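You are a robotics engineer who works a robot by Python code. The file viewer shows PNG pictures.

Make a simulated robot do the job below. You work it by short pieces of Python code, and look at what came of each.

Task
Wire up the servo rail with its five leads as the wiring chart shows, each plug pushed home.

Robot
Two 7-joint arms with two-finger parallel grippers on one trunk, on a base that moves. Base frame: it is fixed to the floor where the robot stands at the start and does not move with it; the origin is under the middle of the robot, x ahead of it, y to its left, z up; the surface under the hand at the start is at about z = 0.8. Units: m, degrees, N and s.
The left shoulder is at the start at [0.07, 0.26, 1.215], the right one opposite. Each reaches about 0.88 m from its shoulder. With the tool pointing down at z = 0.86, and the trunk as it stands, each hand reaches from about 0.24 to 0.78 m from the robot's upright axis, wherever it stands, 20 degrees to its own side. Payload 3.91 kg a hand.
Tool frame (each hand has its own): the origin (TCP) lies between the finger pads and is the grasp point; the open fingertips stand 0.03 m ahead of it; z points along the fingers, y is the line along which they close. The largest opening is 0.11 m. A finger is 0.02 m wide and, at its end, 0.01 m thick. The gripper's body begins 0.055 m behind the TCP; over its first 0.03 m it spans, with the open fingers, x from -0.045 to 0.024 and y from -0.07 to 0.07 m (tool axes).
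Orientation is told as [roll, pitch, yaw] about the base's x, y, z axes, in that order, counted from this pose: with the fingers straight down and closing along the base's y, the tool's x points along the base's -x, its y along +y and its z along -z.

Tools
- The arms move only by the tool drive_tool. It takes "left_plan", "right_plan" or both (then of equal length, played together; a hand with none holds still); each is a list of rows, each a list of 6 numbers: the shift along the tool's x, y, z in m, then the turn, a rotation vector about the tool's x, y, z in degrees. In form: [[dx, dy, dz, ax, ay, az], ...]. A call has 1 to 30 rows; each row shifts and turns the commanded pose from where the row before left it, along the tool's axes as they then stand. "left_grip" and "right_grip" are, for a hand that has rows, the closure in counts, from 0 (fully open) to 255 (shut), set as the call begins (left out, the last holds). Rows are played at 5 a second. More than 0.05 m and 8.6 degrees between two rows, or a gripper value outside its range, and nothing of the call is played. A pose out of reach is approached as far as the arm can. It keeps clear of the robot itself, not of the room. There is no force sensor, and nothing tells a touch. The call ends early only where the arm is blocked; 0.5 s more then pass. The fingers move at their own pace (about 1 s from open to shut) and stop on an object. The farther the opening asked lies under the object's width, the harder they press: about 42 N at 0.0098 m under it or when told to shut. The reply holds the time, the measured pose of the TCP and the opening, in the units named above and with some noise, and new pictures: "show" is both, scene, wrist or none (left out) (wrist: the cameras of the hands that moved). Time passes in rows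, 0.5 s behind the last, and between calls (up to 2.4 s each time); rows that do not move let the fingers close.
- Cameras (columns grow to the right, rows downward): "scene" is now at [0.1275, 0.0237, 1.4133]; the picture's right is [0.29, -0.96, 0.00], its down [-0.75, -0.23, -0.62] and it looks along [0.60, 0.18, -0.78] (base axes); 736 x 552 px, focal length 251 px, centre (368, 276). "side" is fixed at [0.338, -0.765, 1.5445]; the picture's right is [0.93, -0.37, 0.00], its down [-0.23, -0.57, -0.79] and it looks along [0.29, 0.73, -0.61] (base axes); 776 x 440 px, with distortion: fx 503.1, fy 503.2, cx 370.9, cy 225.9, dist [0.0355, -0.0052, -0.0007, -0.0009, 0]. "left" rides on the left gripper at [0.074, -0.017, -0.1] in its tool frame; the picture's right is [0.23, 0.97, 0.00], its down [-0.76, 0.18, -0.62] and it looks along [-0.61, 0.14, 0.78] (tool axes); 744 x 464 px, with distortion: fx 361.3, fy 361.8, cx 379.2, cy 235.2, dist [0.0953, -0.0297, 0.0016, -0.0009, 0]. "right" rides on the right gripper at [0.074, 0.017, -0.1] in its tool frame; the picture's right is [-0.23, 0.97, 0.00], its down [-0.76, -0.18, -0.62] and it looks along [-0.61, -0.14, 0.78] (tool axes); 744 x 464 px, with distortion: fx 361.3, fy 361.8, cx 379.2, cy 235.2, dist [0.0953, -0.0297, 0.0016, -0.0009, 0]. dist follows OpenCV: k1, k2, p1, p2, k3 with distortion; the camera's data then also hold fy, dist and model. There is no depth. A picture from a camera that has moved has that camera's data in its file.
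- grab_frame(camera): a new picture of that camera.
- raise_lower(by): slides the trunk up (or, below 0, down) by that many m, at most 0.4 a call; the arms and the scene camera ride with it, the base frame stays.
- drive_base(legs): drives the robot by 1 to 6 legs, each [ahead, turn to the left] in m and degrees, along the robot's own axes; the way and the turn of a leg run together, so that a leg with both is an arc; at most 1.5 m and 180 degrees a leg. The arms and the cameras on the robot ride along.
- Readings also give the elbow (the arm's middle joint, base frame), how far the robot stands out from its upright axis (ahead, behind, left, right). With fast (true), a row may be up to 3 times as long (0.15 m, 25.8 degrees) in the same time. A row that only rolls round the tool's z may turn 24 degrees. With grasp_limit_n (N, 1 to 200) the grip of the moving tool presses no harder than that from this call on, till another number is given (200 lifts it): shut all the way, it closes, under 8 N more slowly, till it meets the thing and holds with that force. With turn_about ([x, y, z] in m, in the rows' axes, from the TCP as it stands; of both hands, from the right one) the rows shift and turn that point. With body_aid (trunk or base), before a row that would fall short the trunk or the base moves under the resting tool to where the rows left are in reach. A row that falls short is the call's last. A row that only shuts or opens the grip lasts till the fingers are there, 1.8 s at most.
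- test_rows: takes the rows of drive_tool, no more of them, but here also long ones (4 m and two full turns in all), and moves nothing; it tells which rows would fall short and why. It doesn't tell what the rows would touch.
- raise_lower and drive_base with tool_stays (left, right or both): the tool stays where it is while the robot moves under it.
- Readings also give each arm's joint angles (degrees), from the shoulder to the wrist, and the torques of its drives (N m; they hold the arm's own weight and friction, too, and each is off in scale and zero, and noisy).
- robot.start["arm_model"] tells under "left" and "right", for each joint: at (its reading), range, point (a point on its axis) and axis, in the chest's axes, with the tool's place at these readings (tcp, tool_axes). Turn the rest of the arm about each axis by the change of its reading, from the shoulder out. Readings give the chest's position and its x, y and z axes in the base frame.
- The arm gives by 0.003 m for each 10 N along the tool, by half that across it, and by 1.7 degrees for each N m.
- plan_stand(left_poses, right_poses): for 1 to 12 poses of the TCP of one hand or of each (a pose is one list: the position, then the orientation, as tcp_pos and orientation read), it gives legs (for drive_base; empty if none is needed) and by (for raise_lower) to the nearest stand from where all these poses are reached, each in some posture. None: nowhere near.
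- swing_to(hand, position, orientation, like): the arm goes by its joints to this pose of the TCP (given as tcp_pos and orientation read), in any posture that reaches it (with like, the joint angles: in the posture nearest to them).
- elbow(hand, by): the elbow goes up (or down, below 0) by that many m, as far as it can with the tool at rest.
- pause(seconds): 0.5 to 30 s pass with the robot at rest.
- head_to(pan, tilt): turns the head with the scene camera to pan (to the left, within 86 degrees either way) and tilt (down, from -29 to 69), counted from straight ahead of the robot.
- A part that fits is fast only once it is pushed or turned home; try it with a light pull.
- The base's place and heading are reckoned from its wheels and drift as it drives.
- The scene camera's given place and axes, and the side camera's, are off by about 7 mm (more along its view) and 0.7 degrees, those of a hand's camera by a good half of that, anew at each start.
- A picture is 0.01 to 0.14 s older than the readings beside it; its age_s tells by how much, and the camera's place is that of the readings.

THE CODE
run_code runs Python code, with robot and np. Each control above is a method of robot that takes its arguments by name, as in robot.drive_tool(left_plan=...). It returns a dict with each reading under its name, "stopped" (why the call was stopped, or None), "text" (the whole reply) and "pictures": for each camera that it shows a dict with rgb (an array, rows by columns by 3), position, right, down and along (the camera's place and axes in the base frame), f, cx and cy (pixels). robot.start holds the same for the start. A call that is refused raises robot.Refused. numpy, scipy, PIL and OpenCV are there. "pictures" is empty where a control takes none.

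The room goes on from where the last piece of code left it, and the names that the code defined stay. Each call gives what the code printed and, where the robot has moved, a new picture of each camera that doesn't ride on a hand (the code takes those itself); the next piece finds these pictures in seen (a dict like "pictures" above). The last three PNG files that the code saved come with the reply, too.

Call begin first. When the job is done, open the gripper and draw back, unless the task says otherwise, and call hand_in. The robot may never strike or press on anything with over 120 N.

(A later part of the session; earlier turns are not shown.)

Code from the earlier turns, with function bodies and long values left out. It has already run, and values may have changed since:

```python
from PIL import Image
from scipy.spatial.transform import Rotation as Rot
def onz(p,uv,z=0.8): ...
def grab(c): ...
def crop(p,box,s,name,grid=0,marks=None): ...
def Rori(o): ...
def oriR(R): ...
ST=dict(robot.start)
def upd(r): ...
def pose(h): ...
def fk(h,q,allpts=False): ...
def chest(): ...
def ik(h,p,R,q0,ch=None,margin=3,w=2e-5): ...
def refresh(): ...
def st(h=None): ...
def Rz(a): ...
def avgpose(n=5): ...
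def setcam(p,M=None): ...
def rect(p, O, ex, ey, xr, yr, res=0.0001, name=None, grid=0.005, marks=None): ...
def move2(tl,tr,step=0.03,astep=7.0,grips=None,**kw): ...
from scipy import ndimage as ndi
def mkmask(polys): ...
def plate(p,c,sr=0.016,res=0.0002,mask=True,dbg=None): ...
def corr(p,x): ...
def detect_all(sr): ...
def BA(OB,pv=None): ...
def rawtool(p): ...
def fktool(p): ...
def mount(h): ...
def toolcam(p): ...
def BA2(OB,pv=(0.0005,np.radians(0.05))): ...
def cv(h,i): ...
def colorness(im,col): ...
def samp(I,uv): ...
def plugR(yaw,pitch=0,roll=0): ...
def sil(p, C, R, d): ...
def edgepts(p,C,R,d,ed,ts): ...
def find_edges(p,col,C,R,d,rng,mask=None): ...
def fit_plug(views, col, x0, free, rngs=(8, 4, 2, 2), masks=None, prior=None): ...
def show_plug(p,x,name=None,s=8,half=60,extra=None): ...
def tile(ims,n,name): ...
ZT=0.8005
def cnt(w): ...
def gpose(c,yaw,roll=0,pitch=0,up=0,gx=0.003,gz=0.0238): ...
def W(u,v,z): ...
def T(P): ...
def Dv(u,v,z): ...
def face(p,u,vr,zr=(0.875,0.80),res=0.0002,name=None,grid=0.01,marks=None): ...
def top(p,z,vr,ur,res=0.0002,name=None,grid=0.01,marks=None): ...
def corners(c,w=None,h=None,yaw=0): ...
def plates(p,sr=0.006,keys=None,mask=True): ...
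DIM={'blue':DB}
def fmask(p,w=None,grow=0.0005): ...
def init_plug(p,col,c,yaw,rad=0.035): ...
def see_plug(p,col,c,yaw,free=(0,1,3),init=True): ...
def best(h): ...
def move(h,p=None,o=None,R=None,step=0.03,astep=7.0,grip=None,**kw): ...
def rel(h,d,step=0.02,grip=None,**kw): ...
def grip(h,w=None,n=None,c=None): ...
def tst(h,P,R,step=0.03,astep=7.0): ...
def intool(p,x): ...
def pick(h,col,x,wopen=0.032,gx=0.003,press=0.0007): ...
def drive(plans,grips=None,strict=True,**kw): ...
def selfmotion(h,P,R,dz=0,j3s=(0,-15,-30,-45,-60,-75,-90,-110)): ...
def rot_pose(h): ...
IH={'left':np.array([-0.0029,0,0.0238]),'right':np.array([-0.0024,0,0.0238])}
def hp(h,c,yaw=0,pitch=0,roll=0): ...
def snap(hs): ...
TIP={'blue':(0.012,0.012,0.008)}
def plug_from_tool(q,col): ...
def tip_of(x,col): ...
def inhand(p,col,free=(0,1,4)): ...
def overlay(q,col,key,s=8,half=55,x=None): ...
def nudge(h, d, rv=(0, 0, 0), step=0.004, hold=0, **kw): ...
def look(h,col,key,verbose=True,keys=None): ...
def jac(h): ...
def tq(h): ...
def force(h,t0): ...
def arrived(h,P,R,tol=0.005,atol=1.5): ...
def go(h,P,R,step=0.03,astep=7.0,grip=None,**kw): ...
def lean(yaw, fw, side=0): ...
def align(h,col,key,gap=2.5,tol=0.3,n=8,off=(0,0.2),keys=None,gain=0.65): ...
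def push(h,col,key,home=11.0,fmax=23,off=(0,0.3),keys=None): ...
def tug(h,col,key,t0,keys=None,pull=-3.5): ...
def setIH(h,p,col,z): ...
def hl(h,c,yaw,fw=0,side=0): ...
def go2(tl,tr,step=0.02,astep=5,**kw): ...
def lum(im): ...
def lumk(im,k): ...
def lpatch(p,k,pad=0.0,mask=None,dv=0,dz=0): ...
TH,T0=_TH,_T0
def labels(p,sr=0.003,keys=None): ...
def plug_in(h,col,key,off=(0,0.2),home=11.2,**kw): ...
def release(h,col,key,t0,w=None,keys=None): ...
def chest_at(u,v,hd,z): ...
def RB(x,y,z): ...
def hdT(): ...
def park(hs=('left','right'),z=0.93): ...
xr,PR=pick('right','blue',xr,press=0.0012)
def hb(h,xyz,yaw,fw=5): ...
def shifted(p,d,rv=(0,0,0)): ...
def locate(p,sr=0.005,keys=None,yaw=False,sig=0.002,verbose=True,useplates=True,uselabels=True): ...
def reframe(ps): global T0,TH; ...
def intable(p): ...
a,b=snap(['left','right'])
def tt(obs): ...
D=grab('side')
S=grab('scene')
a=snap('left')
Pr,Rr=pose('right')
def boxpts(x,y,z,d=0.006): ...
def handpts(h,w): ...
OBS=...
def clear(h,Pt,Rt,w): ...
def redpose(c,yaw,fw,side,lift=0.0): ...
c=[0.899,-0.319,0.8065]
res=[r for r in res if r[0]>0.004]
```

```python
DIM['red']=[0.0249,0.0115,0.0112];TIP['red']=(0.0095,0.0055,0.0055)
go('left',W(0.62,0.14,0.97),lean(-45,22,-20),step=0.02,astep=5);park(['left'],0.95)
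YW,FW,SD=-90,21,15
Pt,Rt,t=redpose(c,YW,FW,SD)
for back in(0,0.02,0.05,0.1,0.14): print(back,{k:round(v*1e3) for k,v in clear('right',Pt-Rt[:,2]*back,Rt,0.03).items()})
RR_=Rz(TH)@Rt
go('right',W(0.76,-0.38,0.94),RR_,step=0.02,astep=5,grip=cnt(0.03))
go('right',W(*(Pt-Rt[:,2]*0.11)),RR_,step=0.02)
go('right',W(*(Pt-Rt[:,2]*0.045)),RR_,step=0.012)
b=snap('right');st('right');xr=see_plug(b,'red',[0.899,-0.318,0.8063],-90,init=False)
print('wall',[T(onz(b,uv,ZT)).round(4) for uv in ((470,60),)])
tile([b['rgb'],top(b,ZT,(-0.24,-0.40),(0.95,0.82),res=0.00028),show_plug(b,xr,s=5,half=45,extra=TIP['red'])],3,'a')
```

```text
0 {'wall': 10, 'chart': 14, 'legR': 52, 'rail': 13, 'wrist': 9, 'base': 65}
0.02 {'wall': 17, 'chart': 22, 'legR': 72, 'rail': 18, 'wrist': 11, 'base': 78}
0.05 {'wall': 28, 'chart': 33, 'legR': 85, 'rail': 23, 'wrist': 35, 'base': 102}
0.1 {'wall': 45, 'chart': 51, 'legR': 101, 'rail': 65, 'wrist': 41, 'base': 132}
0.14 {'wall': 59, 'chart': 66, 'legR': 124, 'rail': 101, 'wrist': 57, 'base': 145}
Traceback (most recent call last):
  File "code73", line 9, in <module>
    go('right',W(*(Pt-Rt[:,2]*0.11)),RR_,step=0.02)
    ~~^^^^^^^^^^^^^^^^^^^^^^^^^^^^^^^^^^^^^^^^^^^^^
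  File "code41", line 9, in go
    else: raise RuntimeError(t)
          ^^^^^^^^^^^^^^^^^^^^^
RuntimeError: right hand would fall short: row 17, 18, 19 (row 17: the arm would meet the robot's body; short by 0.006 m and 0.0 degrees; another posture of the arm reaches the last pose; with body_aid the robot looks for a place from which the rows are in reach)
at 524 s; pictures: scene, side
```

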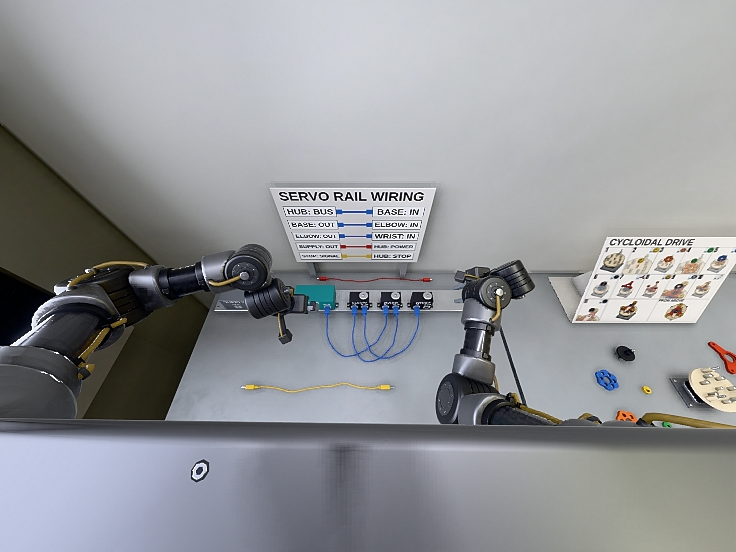

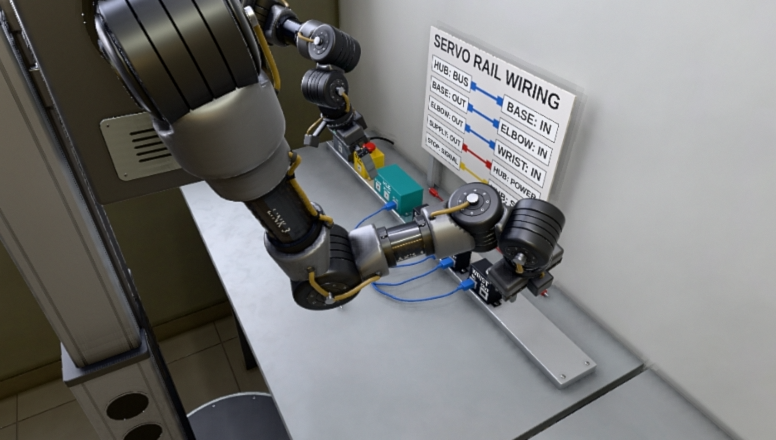

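```python
st();print(ST['stands out'],T(ST['left_elbow']),T(ST['right_elbow']))
selfmotion('right',W(*Pt),RR_,0,j3s=(45,30,15,0,-15,-30,-45,-60))
selfmotion('right',*pose('right'),0,j3s=(45,30,15,0,-15,-30,-45,-60))
```

```text
left [0.6871, 0.1968, 0.9519] [0.0, -22.2, 6.4] w 0.1102 q [53.6, 34.3, -80.5, 111.7, -80.5, -53.1, 158.4] el [0.5382, 0.4201, 1.2112]
right [0.8003, -0.288, 0.9411] [21.7, 13.7, -77.9] w 0.0305 q [15.7, -10.3, 16.6, 99.7, 44.0, -98.5, 28.4] el [0.4744, -0.2378, 1.0493]
[0.555, 0.284, 0.517, 0.396] [0.5846 0.3539 1.2116] [ 0.4425 -0.2917  1.0497]
   0 [ 39. -16.  45.  49.  25. -60.  29.] 0.0 [ 0.59 -0.2   1.13]
   0 [ 32. -10.  30.  52.   3. -64.  60.] 0.0 [ 0.57 -0.23  1.1 ]
   0 [ 30.  -1.  15.  50. -23. -60.  95.] 0.0 [ 0.57 -0.29  1.09]
   0 [ 32.   6.   0.  46. -36. -52. 118.] 0.0 [ 0.58 -0.33  1.1 ]
   0 [ 35.  12. -15.  44. -42. -43. 135.] 0.0 [ 0.6  -0.35  1.11]
   0 [ 39.  16. -30.  42. -45. -34. 148.] 0.0 [ 0.61 -0.37  1.13]
   0 [ 43.  18. -45.  43. -44. -25. 160.] 0.0 [ 0.63 -0.38  1.15]
   0 [ 47.  21. -60.  43. -43. -18. 171.] 0.0 [ 0.64 -0.39  1.16]
   0 [ 20. -20.  45. 101. -27. -97.  71.] 0.0 [ 0.48 -0.19  1.07]
   0 [ 16. -16.  30. 102.   9. -97.  50.] 0.0 [ 0.47 -0.21  1.05]
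   0 [ 16. -10.  15.  99.  48. -99.  26.] 0.0 [ 0.47 -0.24  1.05]
   0 [  19.   -0.    0.   94.   85. -105.    5.] 0.0 [ 0.5  -0.29  1.05]
   0 [  22.    9.  -15.   88.  107. -114.   -2.] 0.0 [ 0.52 -0.34  1.06]
   0 [  25.   17.  -30.   85.  119. -124.   -1.] 0.0 [ 0.54 -0.39  1.08]
   0 [  30.   23.  -45.   82.  129. -133.    3.] 0.0 [ 0.56 -0.42  1.1 ]
   0 [  35.   28.  -60.   80.  136. -141.    8.] 0.0 [ 0.58 -0.44  1.13]
at 524 s; pictures: none, as the robot has not moved
```

```python
go('right',W(0.78,-0.37,0.94),lean(-90,28,0),step=0.015,astep=3);st('right')
R2=lean(-90,28,3);P2=np.array([0.852,-0.345,0.915]);print({k:round(v*1e3) for k,v in clear('right',P2,Rz(TH).T@R2,0.03).items()})
go('right',W(*P2),R2,step=0.015,astep=3);st('right')
print(tst('right',W(*(Pt-Rt[:,2]*0.045)),RR_,0.01,3))
go('right',W(*(Pt-Rt[:,2]*0.045)),RR_,step=0.01,astep=3)
b=snap('right');st('right');xr=see_plug(b,'red',[0.899,-0.318,0.8063],-90,init=False)
tile([b['rgb'],top(b,ZT,(-0.24,-0.40),(0.95,0.82),res=0.00028),show_plug(b,xr,s=5,half=45,extra=TIP['red'])],3,'a')
```

```text
clock: 527.1
left_tcp_pos: [0.6863, 0.1979, 0.9508]
left_orientation: [0.0, -22.3, 6.4]
left_gripper_width: 0.1102
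left_joint angles: [53.7, 34.3, -80.5, 111.8, -80.6, -53.0, 158.5]
left_joint torques: [17.42, 2.56, 6.11, 2.5, 0.48, -0.34, -0.07]
left_elbow: [0.5384, 0.4243, 1.2055]
right_tcp_pos: [0.8145, -0.2785, 0.9411]
right_orientation: [26.5, 3.4, -81.8]
right_gripper_width: 0.0305
right_joint angles: [13.0, -9.5, 6.0, 100.7, 50.5, -84.9, 31.4]
right_joint torques: [12.26, -2.17, -1.4, 3.63, -0.42, 0.18, 0.02]
right_elbow: [0.4583, -0.2383, 1.0425]
right joints allow a turn about the tool's z of: [0.0, -360.0]
trunk travel left (down, up): [-0.91, 0.03]
robot x, y, heading: [0.2532, -0.0619, 6.5]
stands out: [0.571, 0.284, 0.517, 0.348]
chest position: [0.2525, -0.0614, 1.4]
chest axes: [[0.9937, 0.1121, 0.0001], [-0.1121, 0.9937, -0.0002], [-0.0001, 0.0002, 1.0]]
head pan, tilt: [0.1, 55.0]
Traceback (most recent call last):
  File "code75", line 2, in <module>
    go('right',W(0.78,-0.37,0.94),lean(-90,28,0),step=0.015,astep=3);st('right')
    ~~^^^^^^^^^^^^^^^^^^^^^^^^^^^^^^^^^^^^^^^^^^^^^^^^^^^^^^^^^^^^^^
  File "code41", line 10, in go
    r=move(h,P,R=R,step=step*f,astep=astep*f,grip=grip,**kw);arrived(h,P,R)
                                                             ~~~~~~~^^^^^^^
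  File "code41", line 4, in arrived
    if d>tol or a>atol: print(ST['text']);raise RuntimeError('%s not there: %.4f m %.1f deg'%(h,d,a))
                                          ^^^^^^^^^^^^^^^^^^^^^^^^^^^^^^^^^^^^^^^^^^^^^^^^^^^^^^^^^^^
RuntimeError: right not there: 0.0057 m 4.0 deg
at 527 s; pictures: scene, side
```

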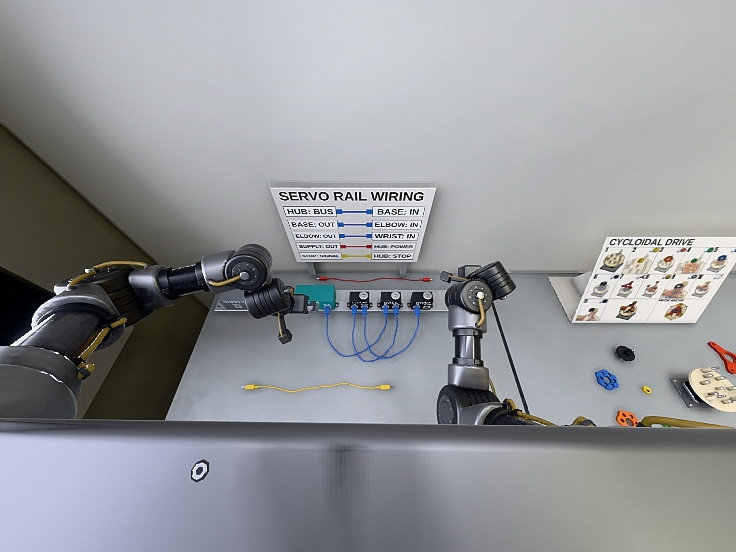

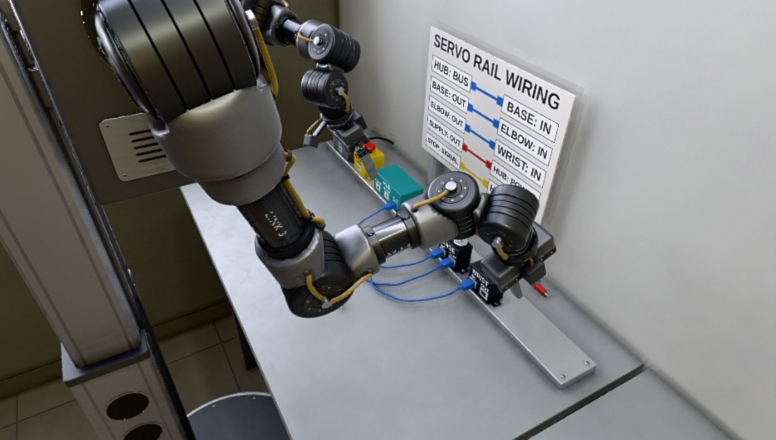

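```python
def swing(h,P,R,seed,do=True,lim=0.05):
    q1,e=ik(h,P,R,np.array(seed,float));q0=np.array(ST[h+'_joint angles']);c_,C=chest();p0=pose(h)[0]
    pts=np.array([c_+C@fk(h,q0+(q1-q0)*s)[0] for s in np.linspace(0,1,21)]);line=p0+np.outer(np.linspace(0,1,21),P-p0)
    dev=np.linalg.norm(pts-line,axis=1).max();print('q1',q1.round(0),'err',round(e,4),'dev',round(dev,3),'min z',pts[:,2].min().round(3),'max u',max(T(p)[0] for p in pts).round(3))
    if do and e<1e-3 and dev<lim:
        upd(robot.swing_to(hand=h,position=P.tolist(),orientation=oriR(R).tolist(),like=q1.tolist()));st(h)
    return q1
selfmotion('right',W(0.78,-0.36,0.95),lean(-90,33,0),0,j3s=(15,0,-10,-20,-30,-45))
swing('right',W(0.78,-0.36,0.95),lean(-90,33,0),[10,3,-8,100,-5,-80,92],do=True)
```

```text
0 [ 14. -21.  15. 103.  52. -72.  17.] 0.0 [ 0.45 -0.17  1.06]
   0 [  6.  -3.   0. 106.  13. -78.  76.] 0.003 [ 0.42 -0.29  1.03]
   0 [  7.   3. -10. 105.  27. -79.  74.] 0.012 [ 0.43 -0.32  1.03]
   0 [  9.   7. -20. 105.  44. -81.  67.] 0.021 [ 0.44 -0.34  1.03]
   0 [  29.   10.  -30.   84.  156. -106.  -36.] 0.0 [ 0.56 -0.34  1.08]
   0 [  31.   15.  -45.   85.  151. -110.  -17.] 0.0 [ 0.57 -0.37  1.09]
q1 [  5.  -0.   3. 106.  -5. -78.  92.] err 0.0 dev 0.017 min z 0.942 max u 0.787
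right [0.8162, -0.2641, 0.9501] [33.1, 0.1, -82.9] w 0.0305 q [5.3, -1.1, 3.3, 106.0, -4.3, -78.1, 90.3] el [0.4159, -0.2981, 1.0263]
at 529 s; pictures: scene, side
```

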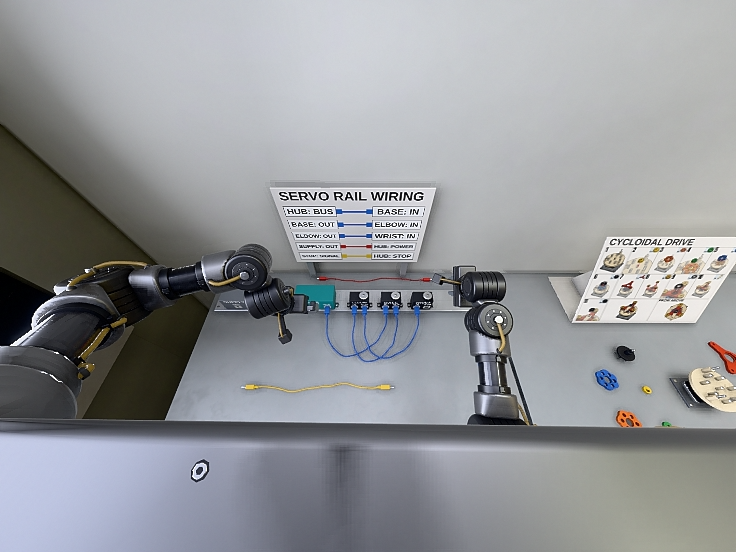

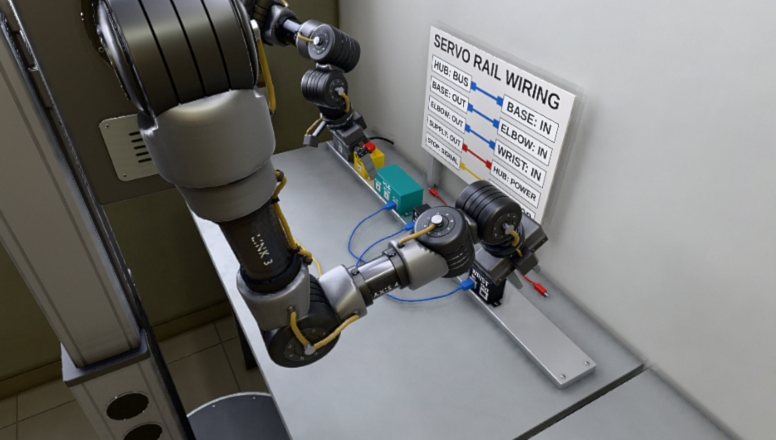

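```python
R2=lean(-90,28,3);P2=np.array([0.852,-0.345,0.915]);print({k:round(v*1e3) for k,v in clear('right',P2,Rz(TH).T@R2,0.03).items()})
go('right',W(*P2),R2,step=0.015,astep=3);st('right')
P3=Pt-Rt[:,2]*0.045
for s in(0.25,0.5,0.75):
    Rm=Rz(TH).T@R2@Rot.from_rotvec(Rot.from_matrix(R2.T@RR_).as_rotvec()*s).as_matrix();print({k:round(v*1e3) for k,v in clear('right',P2+(P3-P2)*s,Rm,0.03).items()})
go('right',W(*P3),RR_,step=0.01,astep=3)
b=snap('right');st('right');xr=see_plug(b,'red',[0.899,-0.318,0.8063],-90,init=False)
tile([b['rgb'],top(b,ZT,(-0.24,-0.40),(0.95,0.82),res=0.00028),show_plug(b,xr,s=5,half=45,extra=TIP['red'])],3,'a')
```

```text
{'wall': 46, 'chart': 57, 'legR': 99, 'rail': 55, 'wrist': 34, 'base': 104}
right [0.8904, -0.2424, 0.9136] [27.9, 2.5, -82.0] w 0.0305 q [17.9, -2.7, 4.7, 84.0, -4.1, -74.0, 88.5] el [0.4938, -0.2774, 1.0478]
{'wall': 41, 'chart': 50, 'legR': 95, 'rail': 45, 'wrist': 32, 'base': 102}
{'wall': 36, 'chart': 44, 'legR': 91, 'rail': 35, 'wrist': 33, 'base': 100}
{'wall': 32, 'chart': 37, 'legR': 87, 'rail': 26, 'wrist': 34, 'base': 98}
right [0.905, -0.2346, 0.8746] [21.9, 14.2, -77.5] w 0.0305 q [26.9, -7.8, 25.3, 66.4, -16.6, -74.1, 81.1] el [0.5401, -0.2527, 1.0743]
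right red [ 900.5 -319.5  806.3] [-90.2   0.    0. ] err 0.3 [71]
at 532 s; pictures: scene, side
```

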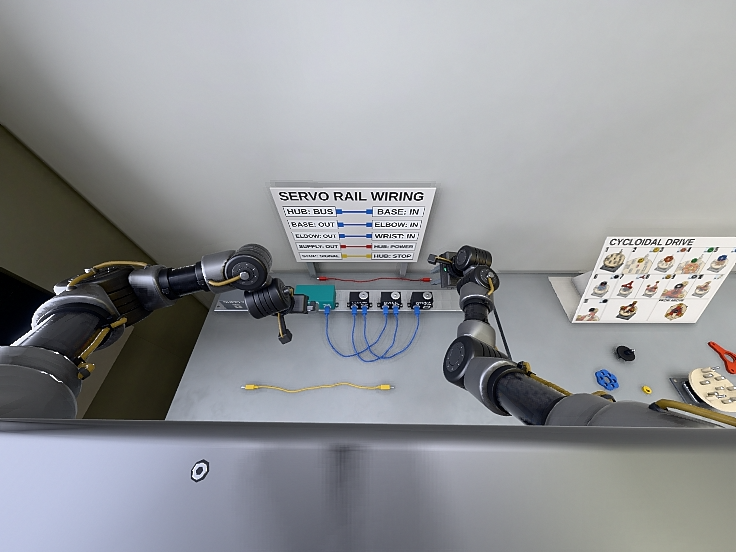

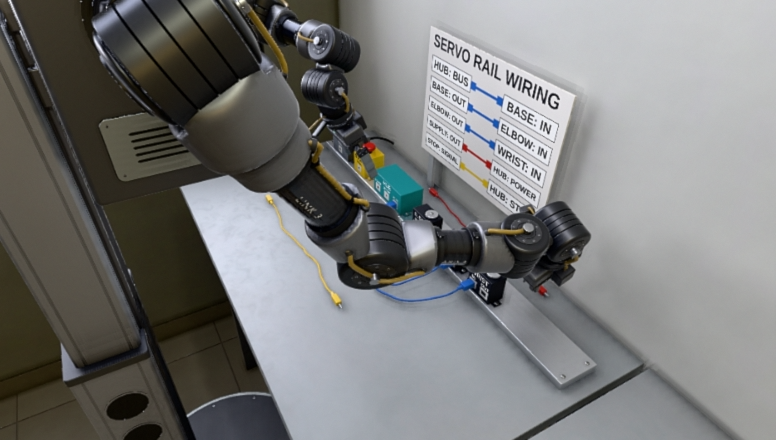

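View /workdir/runs/start0/a.png

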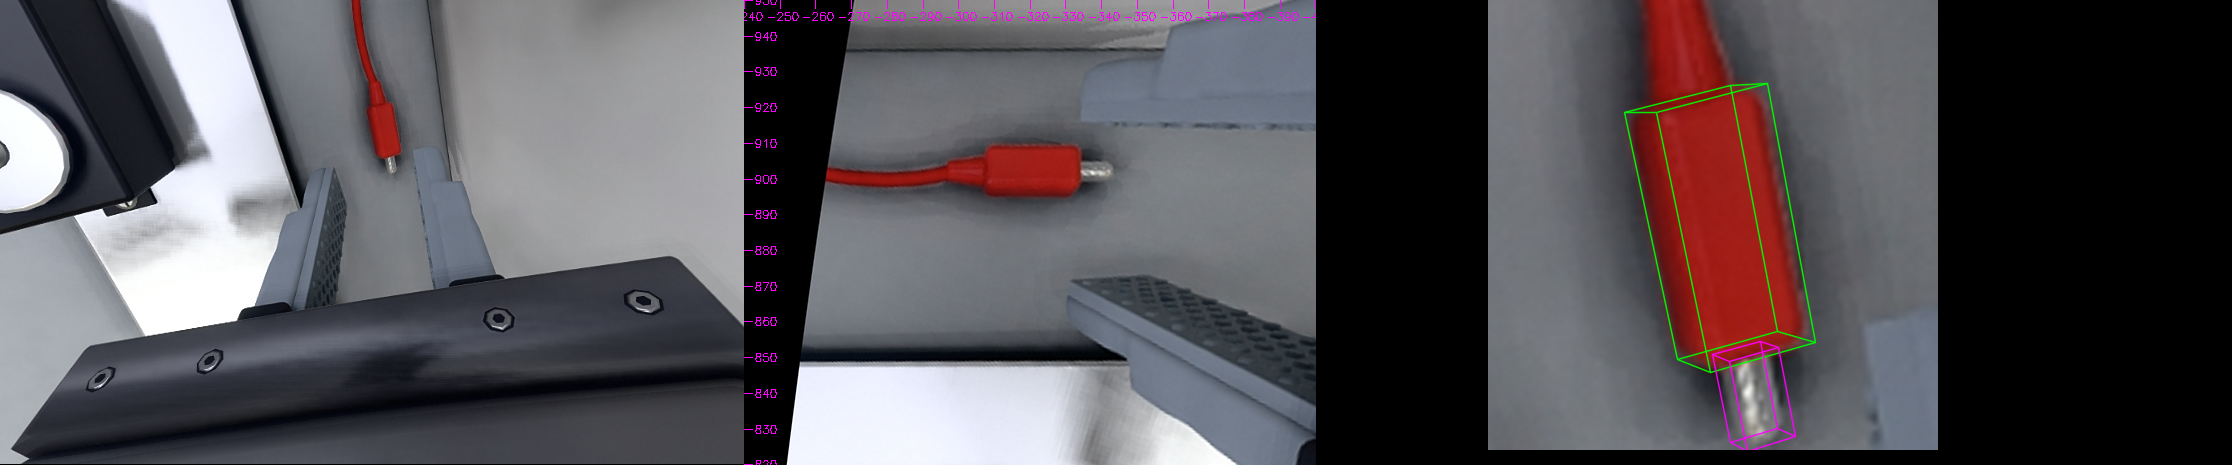

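```python
c=[xr[0],xr[1]+0.002,0.806];Pt,Rt,t=redpose(c,YW,FW,SD);print(Pt,t)
go('right',W(*(Pt-Rt[:,2]*0.016)),RR_,step=0.008,grip=cnt(0.024))
b=snap('right');xr=see_plug(b,'red',xr[:3],-90,init=False);print(intool(b,xr))
c=[xr[0],xr[1]+0.002,0.806];Pt,Rt,t=redpose(c,YW,FW,SD);tq0=tq('right')
go('right',W(*(Pt-Rt[:,2]*0.003)),RR_,step=0.004)
b2=snap('right');print(T(b2['tool'][0]),force('right',tq0));print(intool(b2,see_plug(b2,'red',xr[:3],-90,init=False)))
drive({'right':[[0,0,0,0,0,0],[0,0,0.001,0,0,0],[0,0,0.0015,0,0,0],[0,0,0.001,0,0,0],[0]*6,[0]*6,[0]*6]},{'right':255},grasp_limit_n=25)
b3=snap('right');print(T(b3['tool'][0]),force('right',tq0),b3['w']);st('right')
tile([crop(p,(270,70,470,270),2.6,None) for p in (b,b2,b3)],3,'a')
```

```text
[ 0.8895 -0.3257  0.8347] 0.031829925761216904
right red [ 900.3 -318.7  806.3] [-88.8   0.    0. ] err 0.39 [73]
(array([-0.002 , -0.    ,  0.0495]), array([-20.8588, -14.7797,   1.1786]))
[ 0.8884 -0.3259  0.8384] [ 4.0998 -0.2781 -3.4867]
right red [ 900.1 -318.7  806.3] [-88.6   0.    0. ] err 0.36 [73]
(array([-0.0017, -0.0005,  0.0348]), array([-21.1796, -14.1553,   1.1825]))
[ 0.8893 -0.3258  0.8363] [ 4.1472 -1.2557 -7.6956] 0.0122
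right [0.9218, -0.2182, 0.8361] [22.1, 13.8, -77.5] w 0.0122 q [30.8, -5.5, 21.7, 51.1, -12.2, -62.8, 79.9] el [0.5636, -0.2612, 1.0902]
at 539 s; pictures: scene, side, a.png
```

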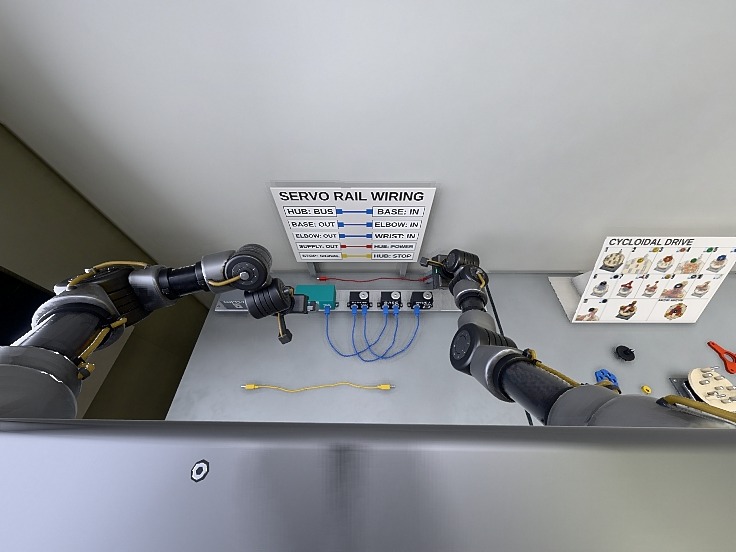

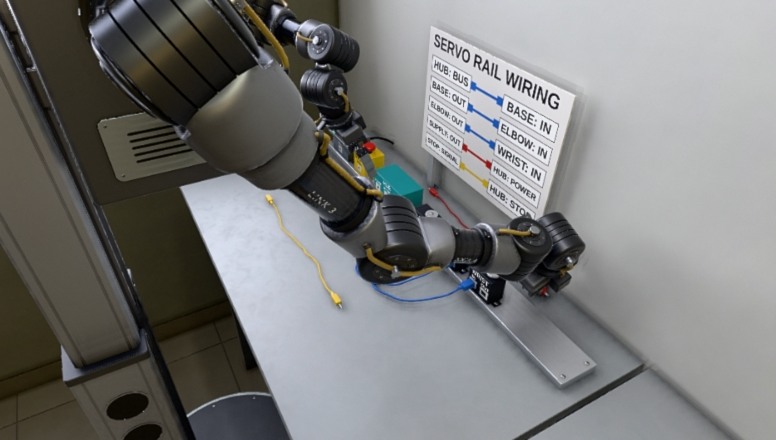

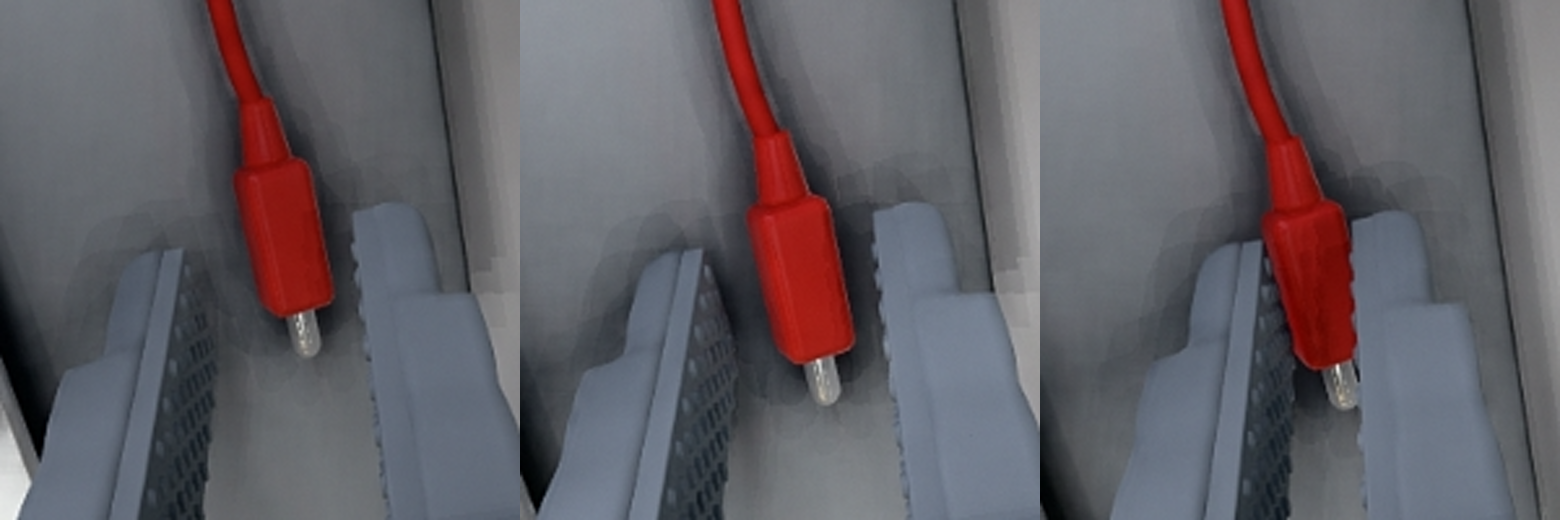

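```python
rel('right',[-0.002,-0.001,0.008],step=0.004);b=snap('right');print(b['w'])
assert b['w']>0.008
rel('right',[-0.008,-0.03,0],step=0.008);rel('right',[-0.013,-0.045,0],step=0.008);b2=snap('right');print(b2['w'])
rel('right',[0,0,-0.004],step=0.002);grip('right',0.024);rel('right',[-0.004,-0.003,0.022],step=0.008)
b3=snap('right');xr=see_plug(b3,'red',[0.878,-0.395,0.806],-90);st('right')
tile([crop(p,(250,30,490,270),2.4,None) for p in (b,b2,b3)],3,'a')
```

```text
0.0115
0.0115
right red [ 879.2 -393.2  806. ] [-87.3   0.    0. ] err 0.43 [73]
right [0.9061, -0.2977, 0.858] [22.1, 13.8, -77.6] w 0.0246 q [28.2, -3.6, 33.0, 62.0, -20.7, -72.9, 76.9] el [0.5505, -0.2815, 1.0788]
at 547 s; pictures: scene, side, a.png
```

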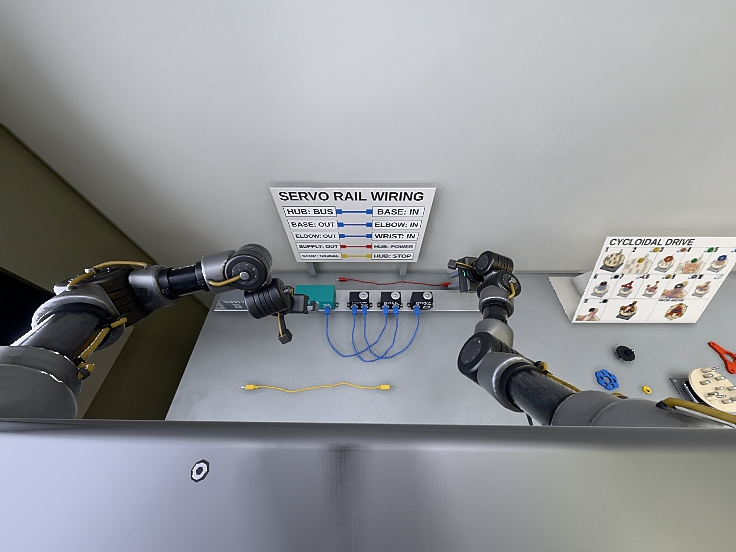

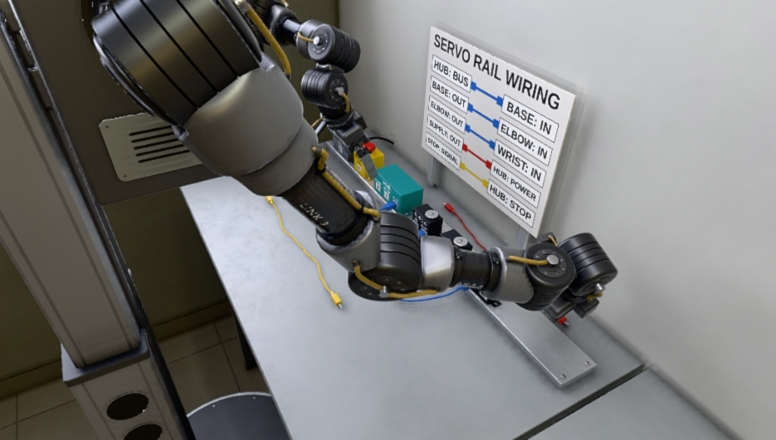

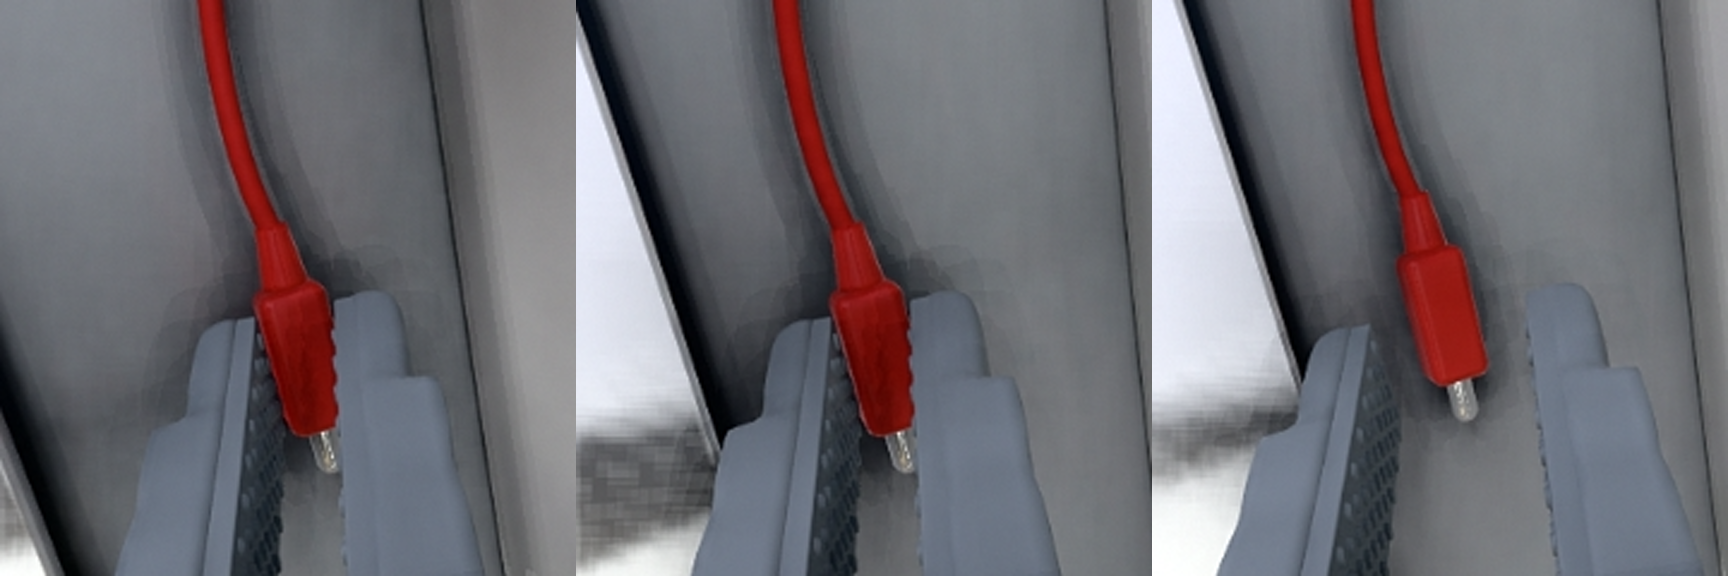

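```python
c=[xr[0],xr[1]+0.002,0.806];Pt,Rt,t=redpose(c,-88,8,0);RR_=Rz(TH)@Rt;print(Pt,t,{k:round(v*1e3) for k,v in clear('right',Pt,Rt,0.022).items()})
go('right',W(*(Pt-Rt[:,2]*0.028)),RR_,step=0.006,astep=2,grip=cnt(0.022));st('right')
b=snap('right');xr=see_plug(b,'red',xr[:3],-90,init=False)
c=[xr[0],xr[1]+0.002,0.806];Pt,Rt,t=redpose(c,-88,8,0)
go('right',W(*(Pt-Rt[:,2]*0.002)),RR_,step=0.006);b2=snap('right');print(intool(b2,see_plug(b2,'red',xr[:3],-90,init=False)))
drive({'right':[[0,0,0,0,0,0],[0,0,0.001,0,0,0],[0,0,0.001,0,0,0],[0]*6,[0]*6,[0]*6]},{'right':255},grasp_limit_n=200)
rel('right',[0,0,0.012],step=0.004);b3=snap('right');print(b3['w']);st('right')
tile([crop(p,(270,70,470,270),2.6,None) for p in (b,b2,b3)],3,'a')
```

```text
[ 0.8756 -0.3912  0.8315] 0.0257324523589724 {'wall': 10, 'chart': 8, 'legR': 41, 'rail': 6, 'wrist': 51, 'base': 85}
right [0.9123, -0.2866, 0.8589] [7.9, 0.0, -81.1] w 0.0217 q [32.5, 2.3, 4.2, 53.9, -3.2, -78.7, 85.9] el [0.5803, -0.3045, 1.0976]
right red [ 879.6 -393.6  806. ] [-88.7   0.    0. ] err 0.09 [72]
right red [ 879.8 -392.7  806. ] [-88.9   0.    0. ] err 0.16 [72]
(array([-0.0029, -0.0001,  0.0278]), array([-8.2697,  0.3707, -1.0312]))
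0.0107
right [0.917, -0.2815, 0.8447] [8.2, -0.5, -81.0] w 0.0107 q [33.6, 2.2, 3.1, 49.0, -2.0, -74.5, 85.8] el [0.587, -0.3041, 1.1001]
at 555 s; pictures: scene, side, a.png
```

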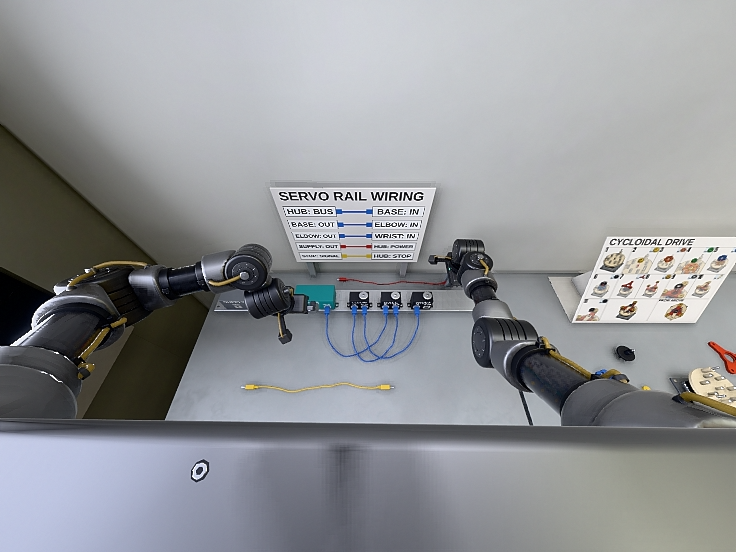

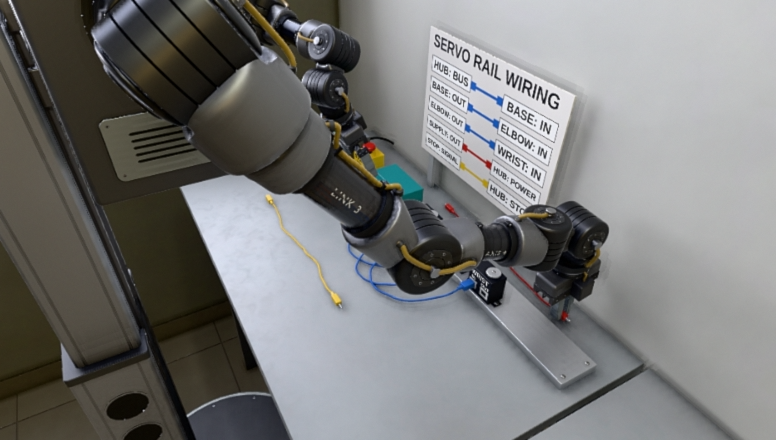

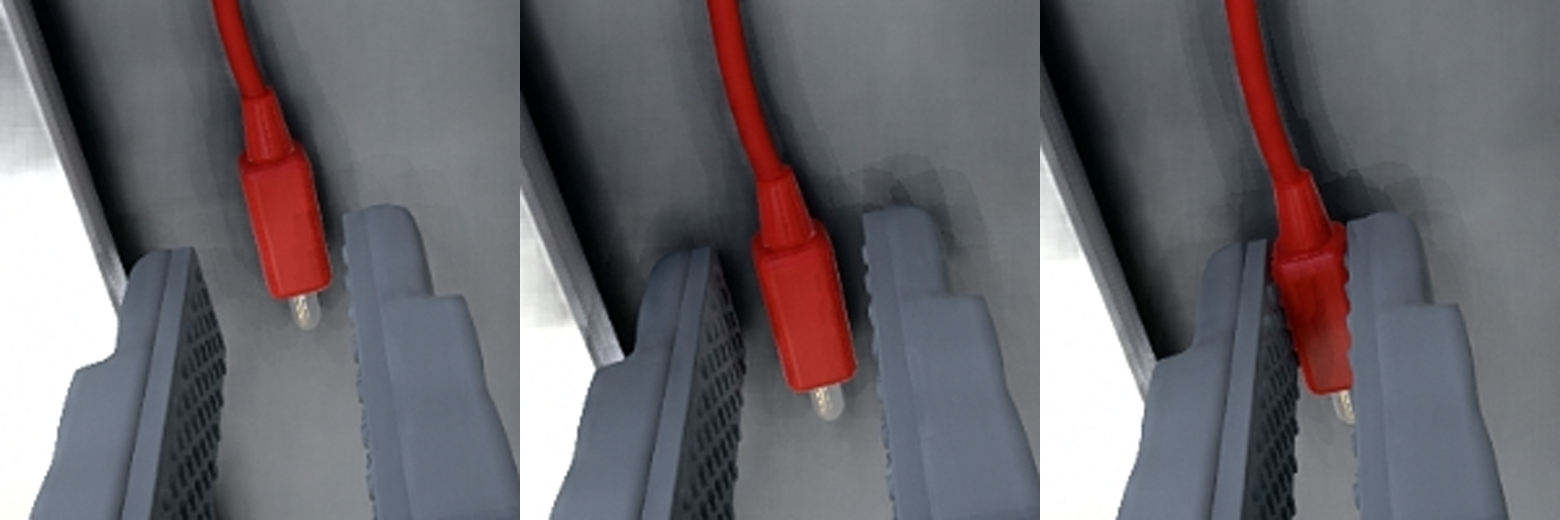

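```python
IH['right']=np.array([-0.003,0,0.026])
ims=[]
for c,fw in(([0.872,-0.42,0.87],25),([0.866,-0.45,0.97],45),([0.862,-0.465,1.08],60)):
    go('right',*hl('right',c,-90,fw),step=0.012,astep=3);st('right');ims.append(crop(grab('scene'),(280,170,580,340),2,None))
tile(ims,3,'a')
```

```text
right [0.9053, -0.3136, 0.8932] [25.1, 0.0, -82.9] w 0.0107 q [20.9, 1.6, 11.1, 76.2, -8.4, -72.2, 86.5] el [0.5161, -0.3122, 1.0563]
right [0.8941, -0.343, 0.9861] [44.6, -0.2, -83.1] w 0.0107 q [16.2, -6.0, 28.6, 98.1, -24.3, -68.6, 84.3] el [0.4793, -0.2713, 1.0429]
right [0.8868, -0.3607, 1.0956] [60.1, 0.1, -83.3] w 0.0107 q [22.9, -10.0, 46.3, 110.9, -59.9, -66.5, 104.0] el [0.5114, -0.2502, 1.0638]
at 561 s; pictures: scene, side, a.png
```

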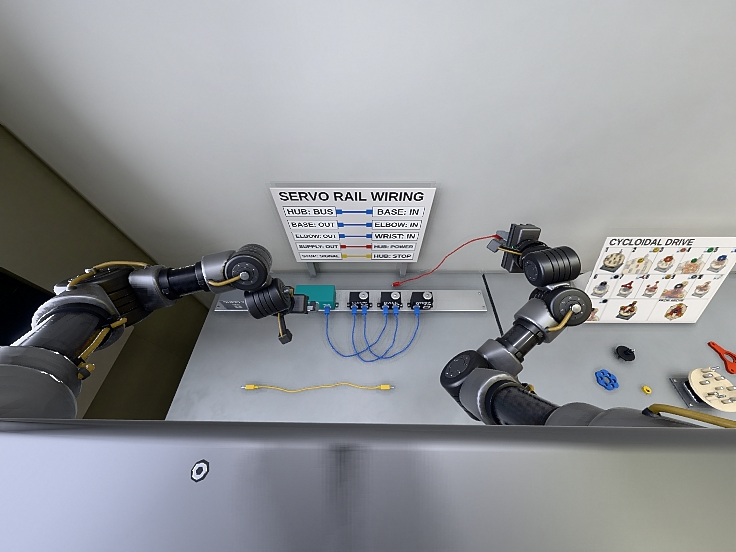

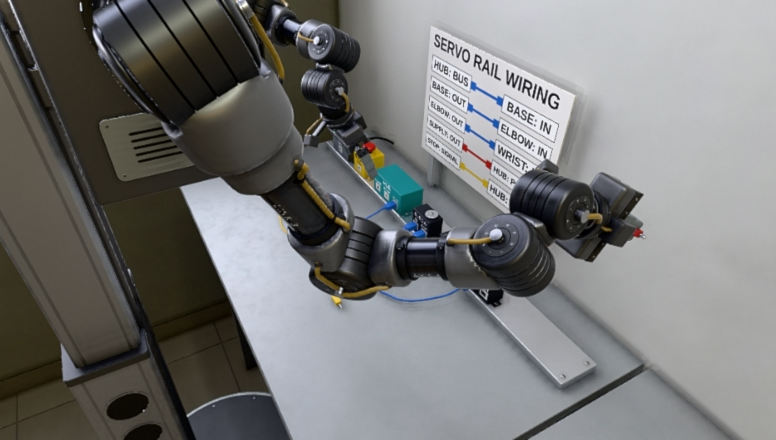

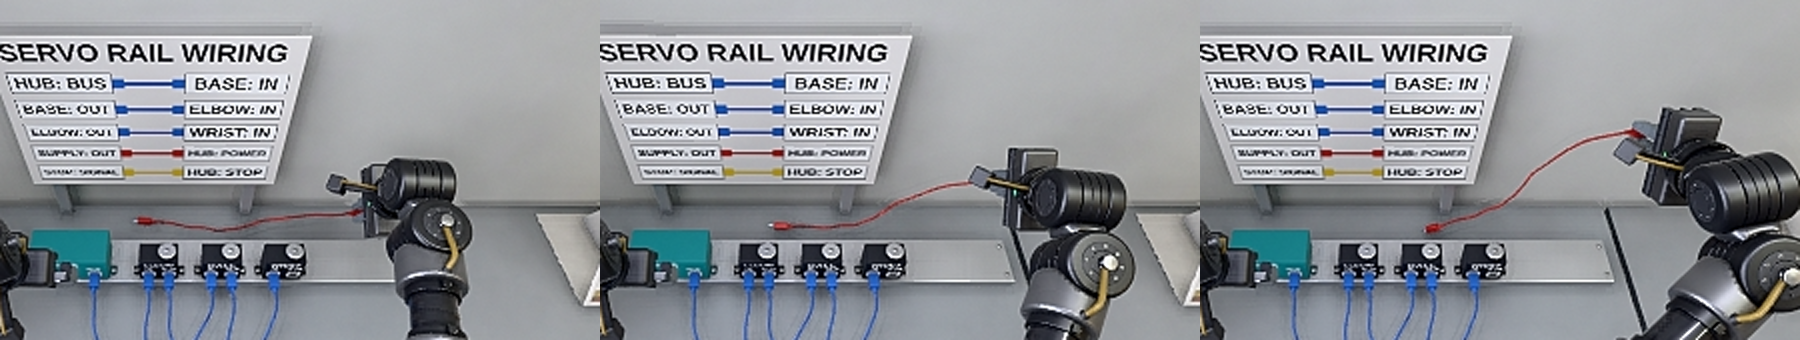

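```python
def hr(h,c,head,yaw,fw):
    R=Rz(head)@lean(yaw,fw);return W(*c)-R@IH[h],R
go('right',*hr('right',[0.862,-0.465,1.10],-22,-90,62),step=0.012,astep=3);st('right')
ims=[]
for c,fw in(([0.865,-0.465,1.16],68),([0.865,-0.465,1.21],72)):
    go('right',*hr('right',c,-20,-90,fw),step=0.008,astep=3);st('right');ims.append(crop(grab('scene'),(300,130,600,340),2,None))
tile(ims,3,'a')
```

```text
right [0.8933, -0.351, 1.1097] [62.0, 0.3, -105.1] w 0.0107 q [16.3, -4.2, 1.0, 112.9, 45.0, -59.6, 56.0] el [0.4826, -0.2709, 1.0454]
right [0.8902, -0.3517, 1.1705] [67.9, -0.2, -103.1] w 0.0107 q [19.5, -3.9, -0.2, 119.2, 49.7, -62.0, 48.3] el [0.5014, -0.2704, 1.0542]
right [0.893, -0.3493, 1.2182] [72.1, -0.1, -103.1] w 0.0107 q [24.4, -5.0, -1.3, 122.4, 57.9, -62.7, 38.5] el [0.5305, -0.2569, 1.0648]
at 567 s; pictures: scene, side, a.png
```

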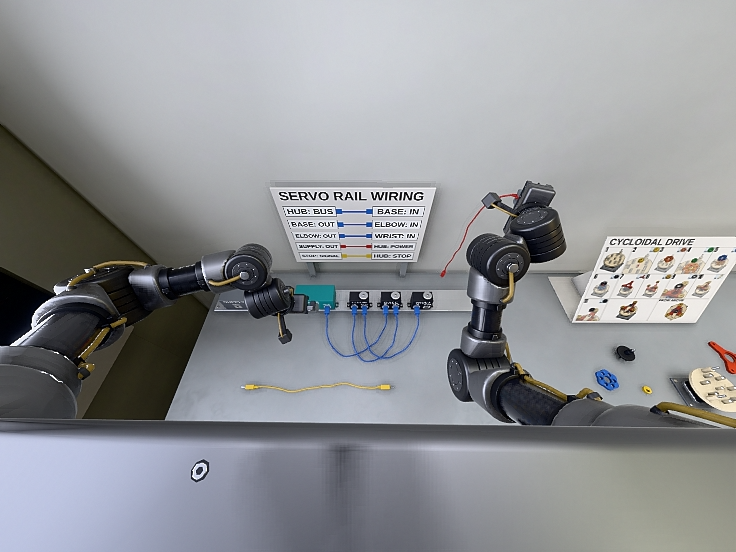

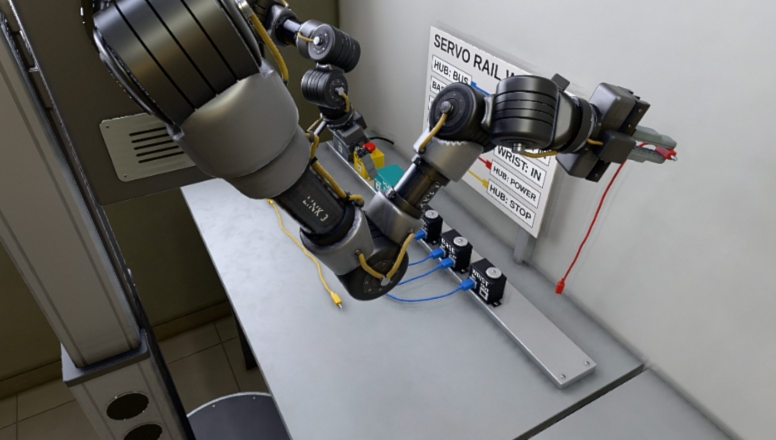

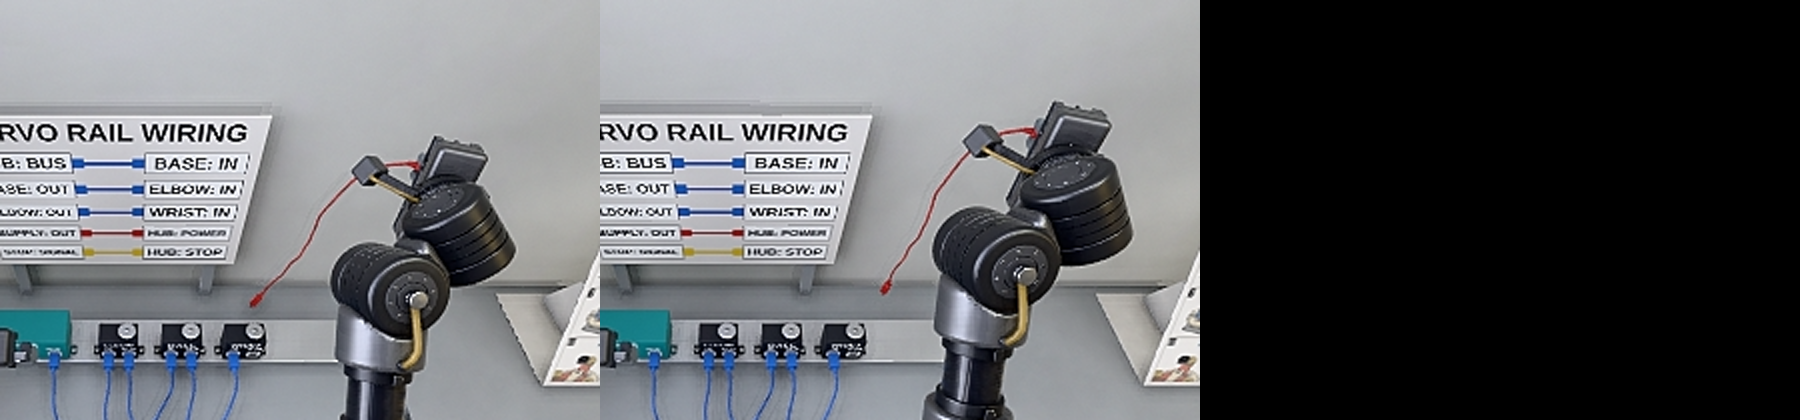

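```python
def findred(p,near,r=25):
    I=colorness(p['rgb'],'red');x0,y0=[int(v) for v in near];m=np.zeros_like(I);m[max(y0-r,0):y0+r,max(x0-r,0):x0+r]=1
    J=ndi.gaussian_filter(I,2)*m;y,x=np.unravel_index(J.argmax(),J.shape);return (float(x),float(y))
r=upd(robot.raise_lower(by=0.025));go('right',*hr('right',[0.86,-0.465,1.275],-20,-90,74),step=0.008,astep=3);upd(robot.pause(seconds=1.5));st('right')
S=grab('scene');D=grab('side');us=findred(S,(447,262));ud=findred(D,(570,270),30);print(us,ud,tt([(S,us),(D,ud)]))
r=upd(robot.head_to(pan=-86,tilt=55));Image.fromarray(r['pictures']['scene']['rgb']).save('a.png')
r=upd(robot.head_to(pan=0,tilt=55))
```

```text
right [0.8844, -0.3521, 1.2801] [74.3, 0.1, -103.0] w 0.0107 q [30.6, -7.8, 0.2, 125.9, 70.7, -64.3, 20.9] el [0.5617, -0.2376, 1.1177]
(454.0, 268.0) (581.0, 274.0) (array([ 0.8954, -0.395 ,  0.9151]), [0.0008, 0.0008])
at 577 s; pictures: scene, side, a.png
```

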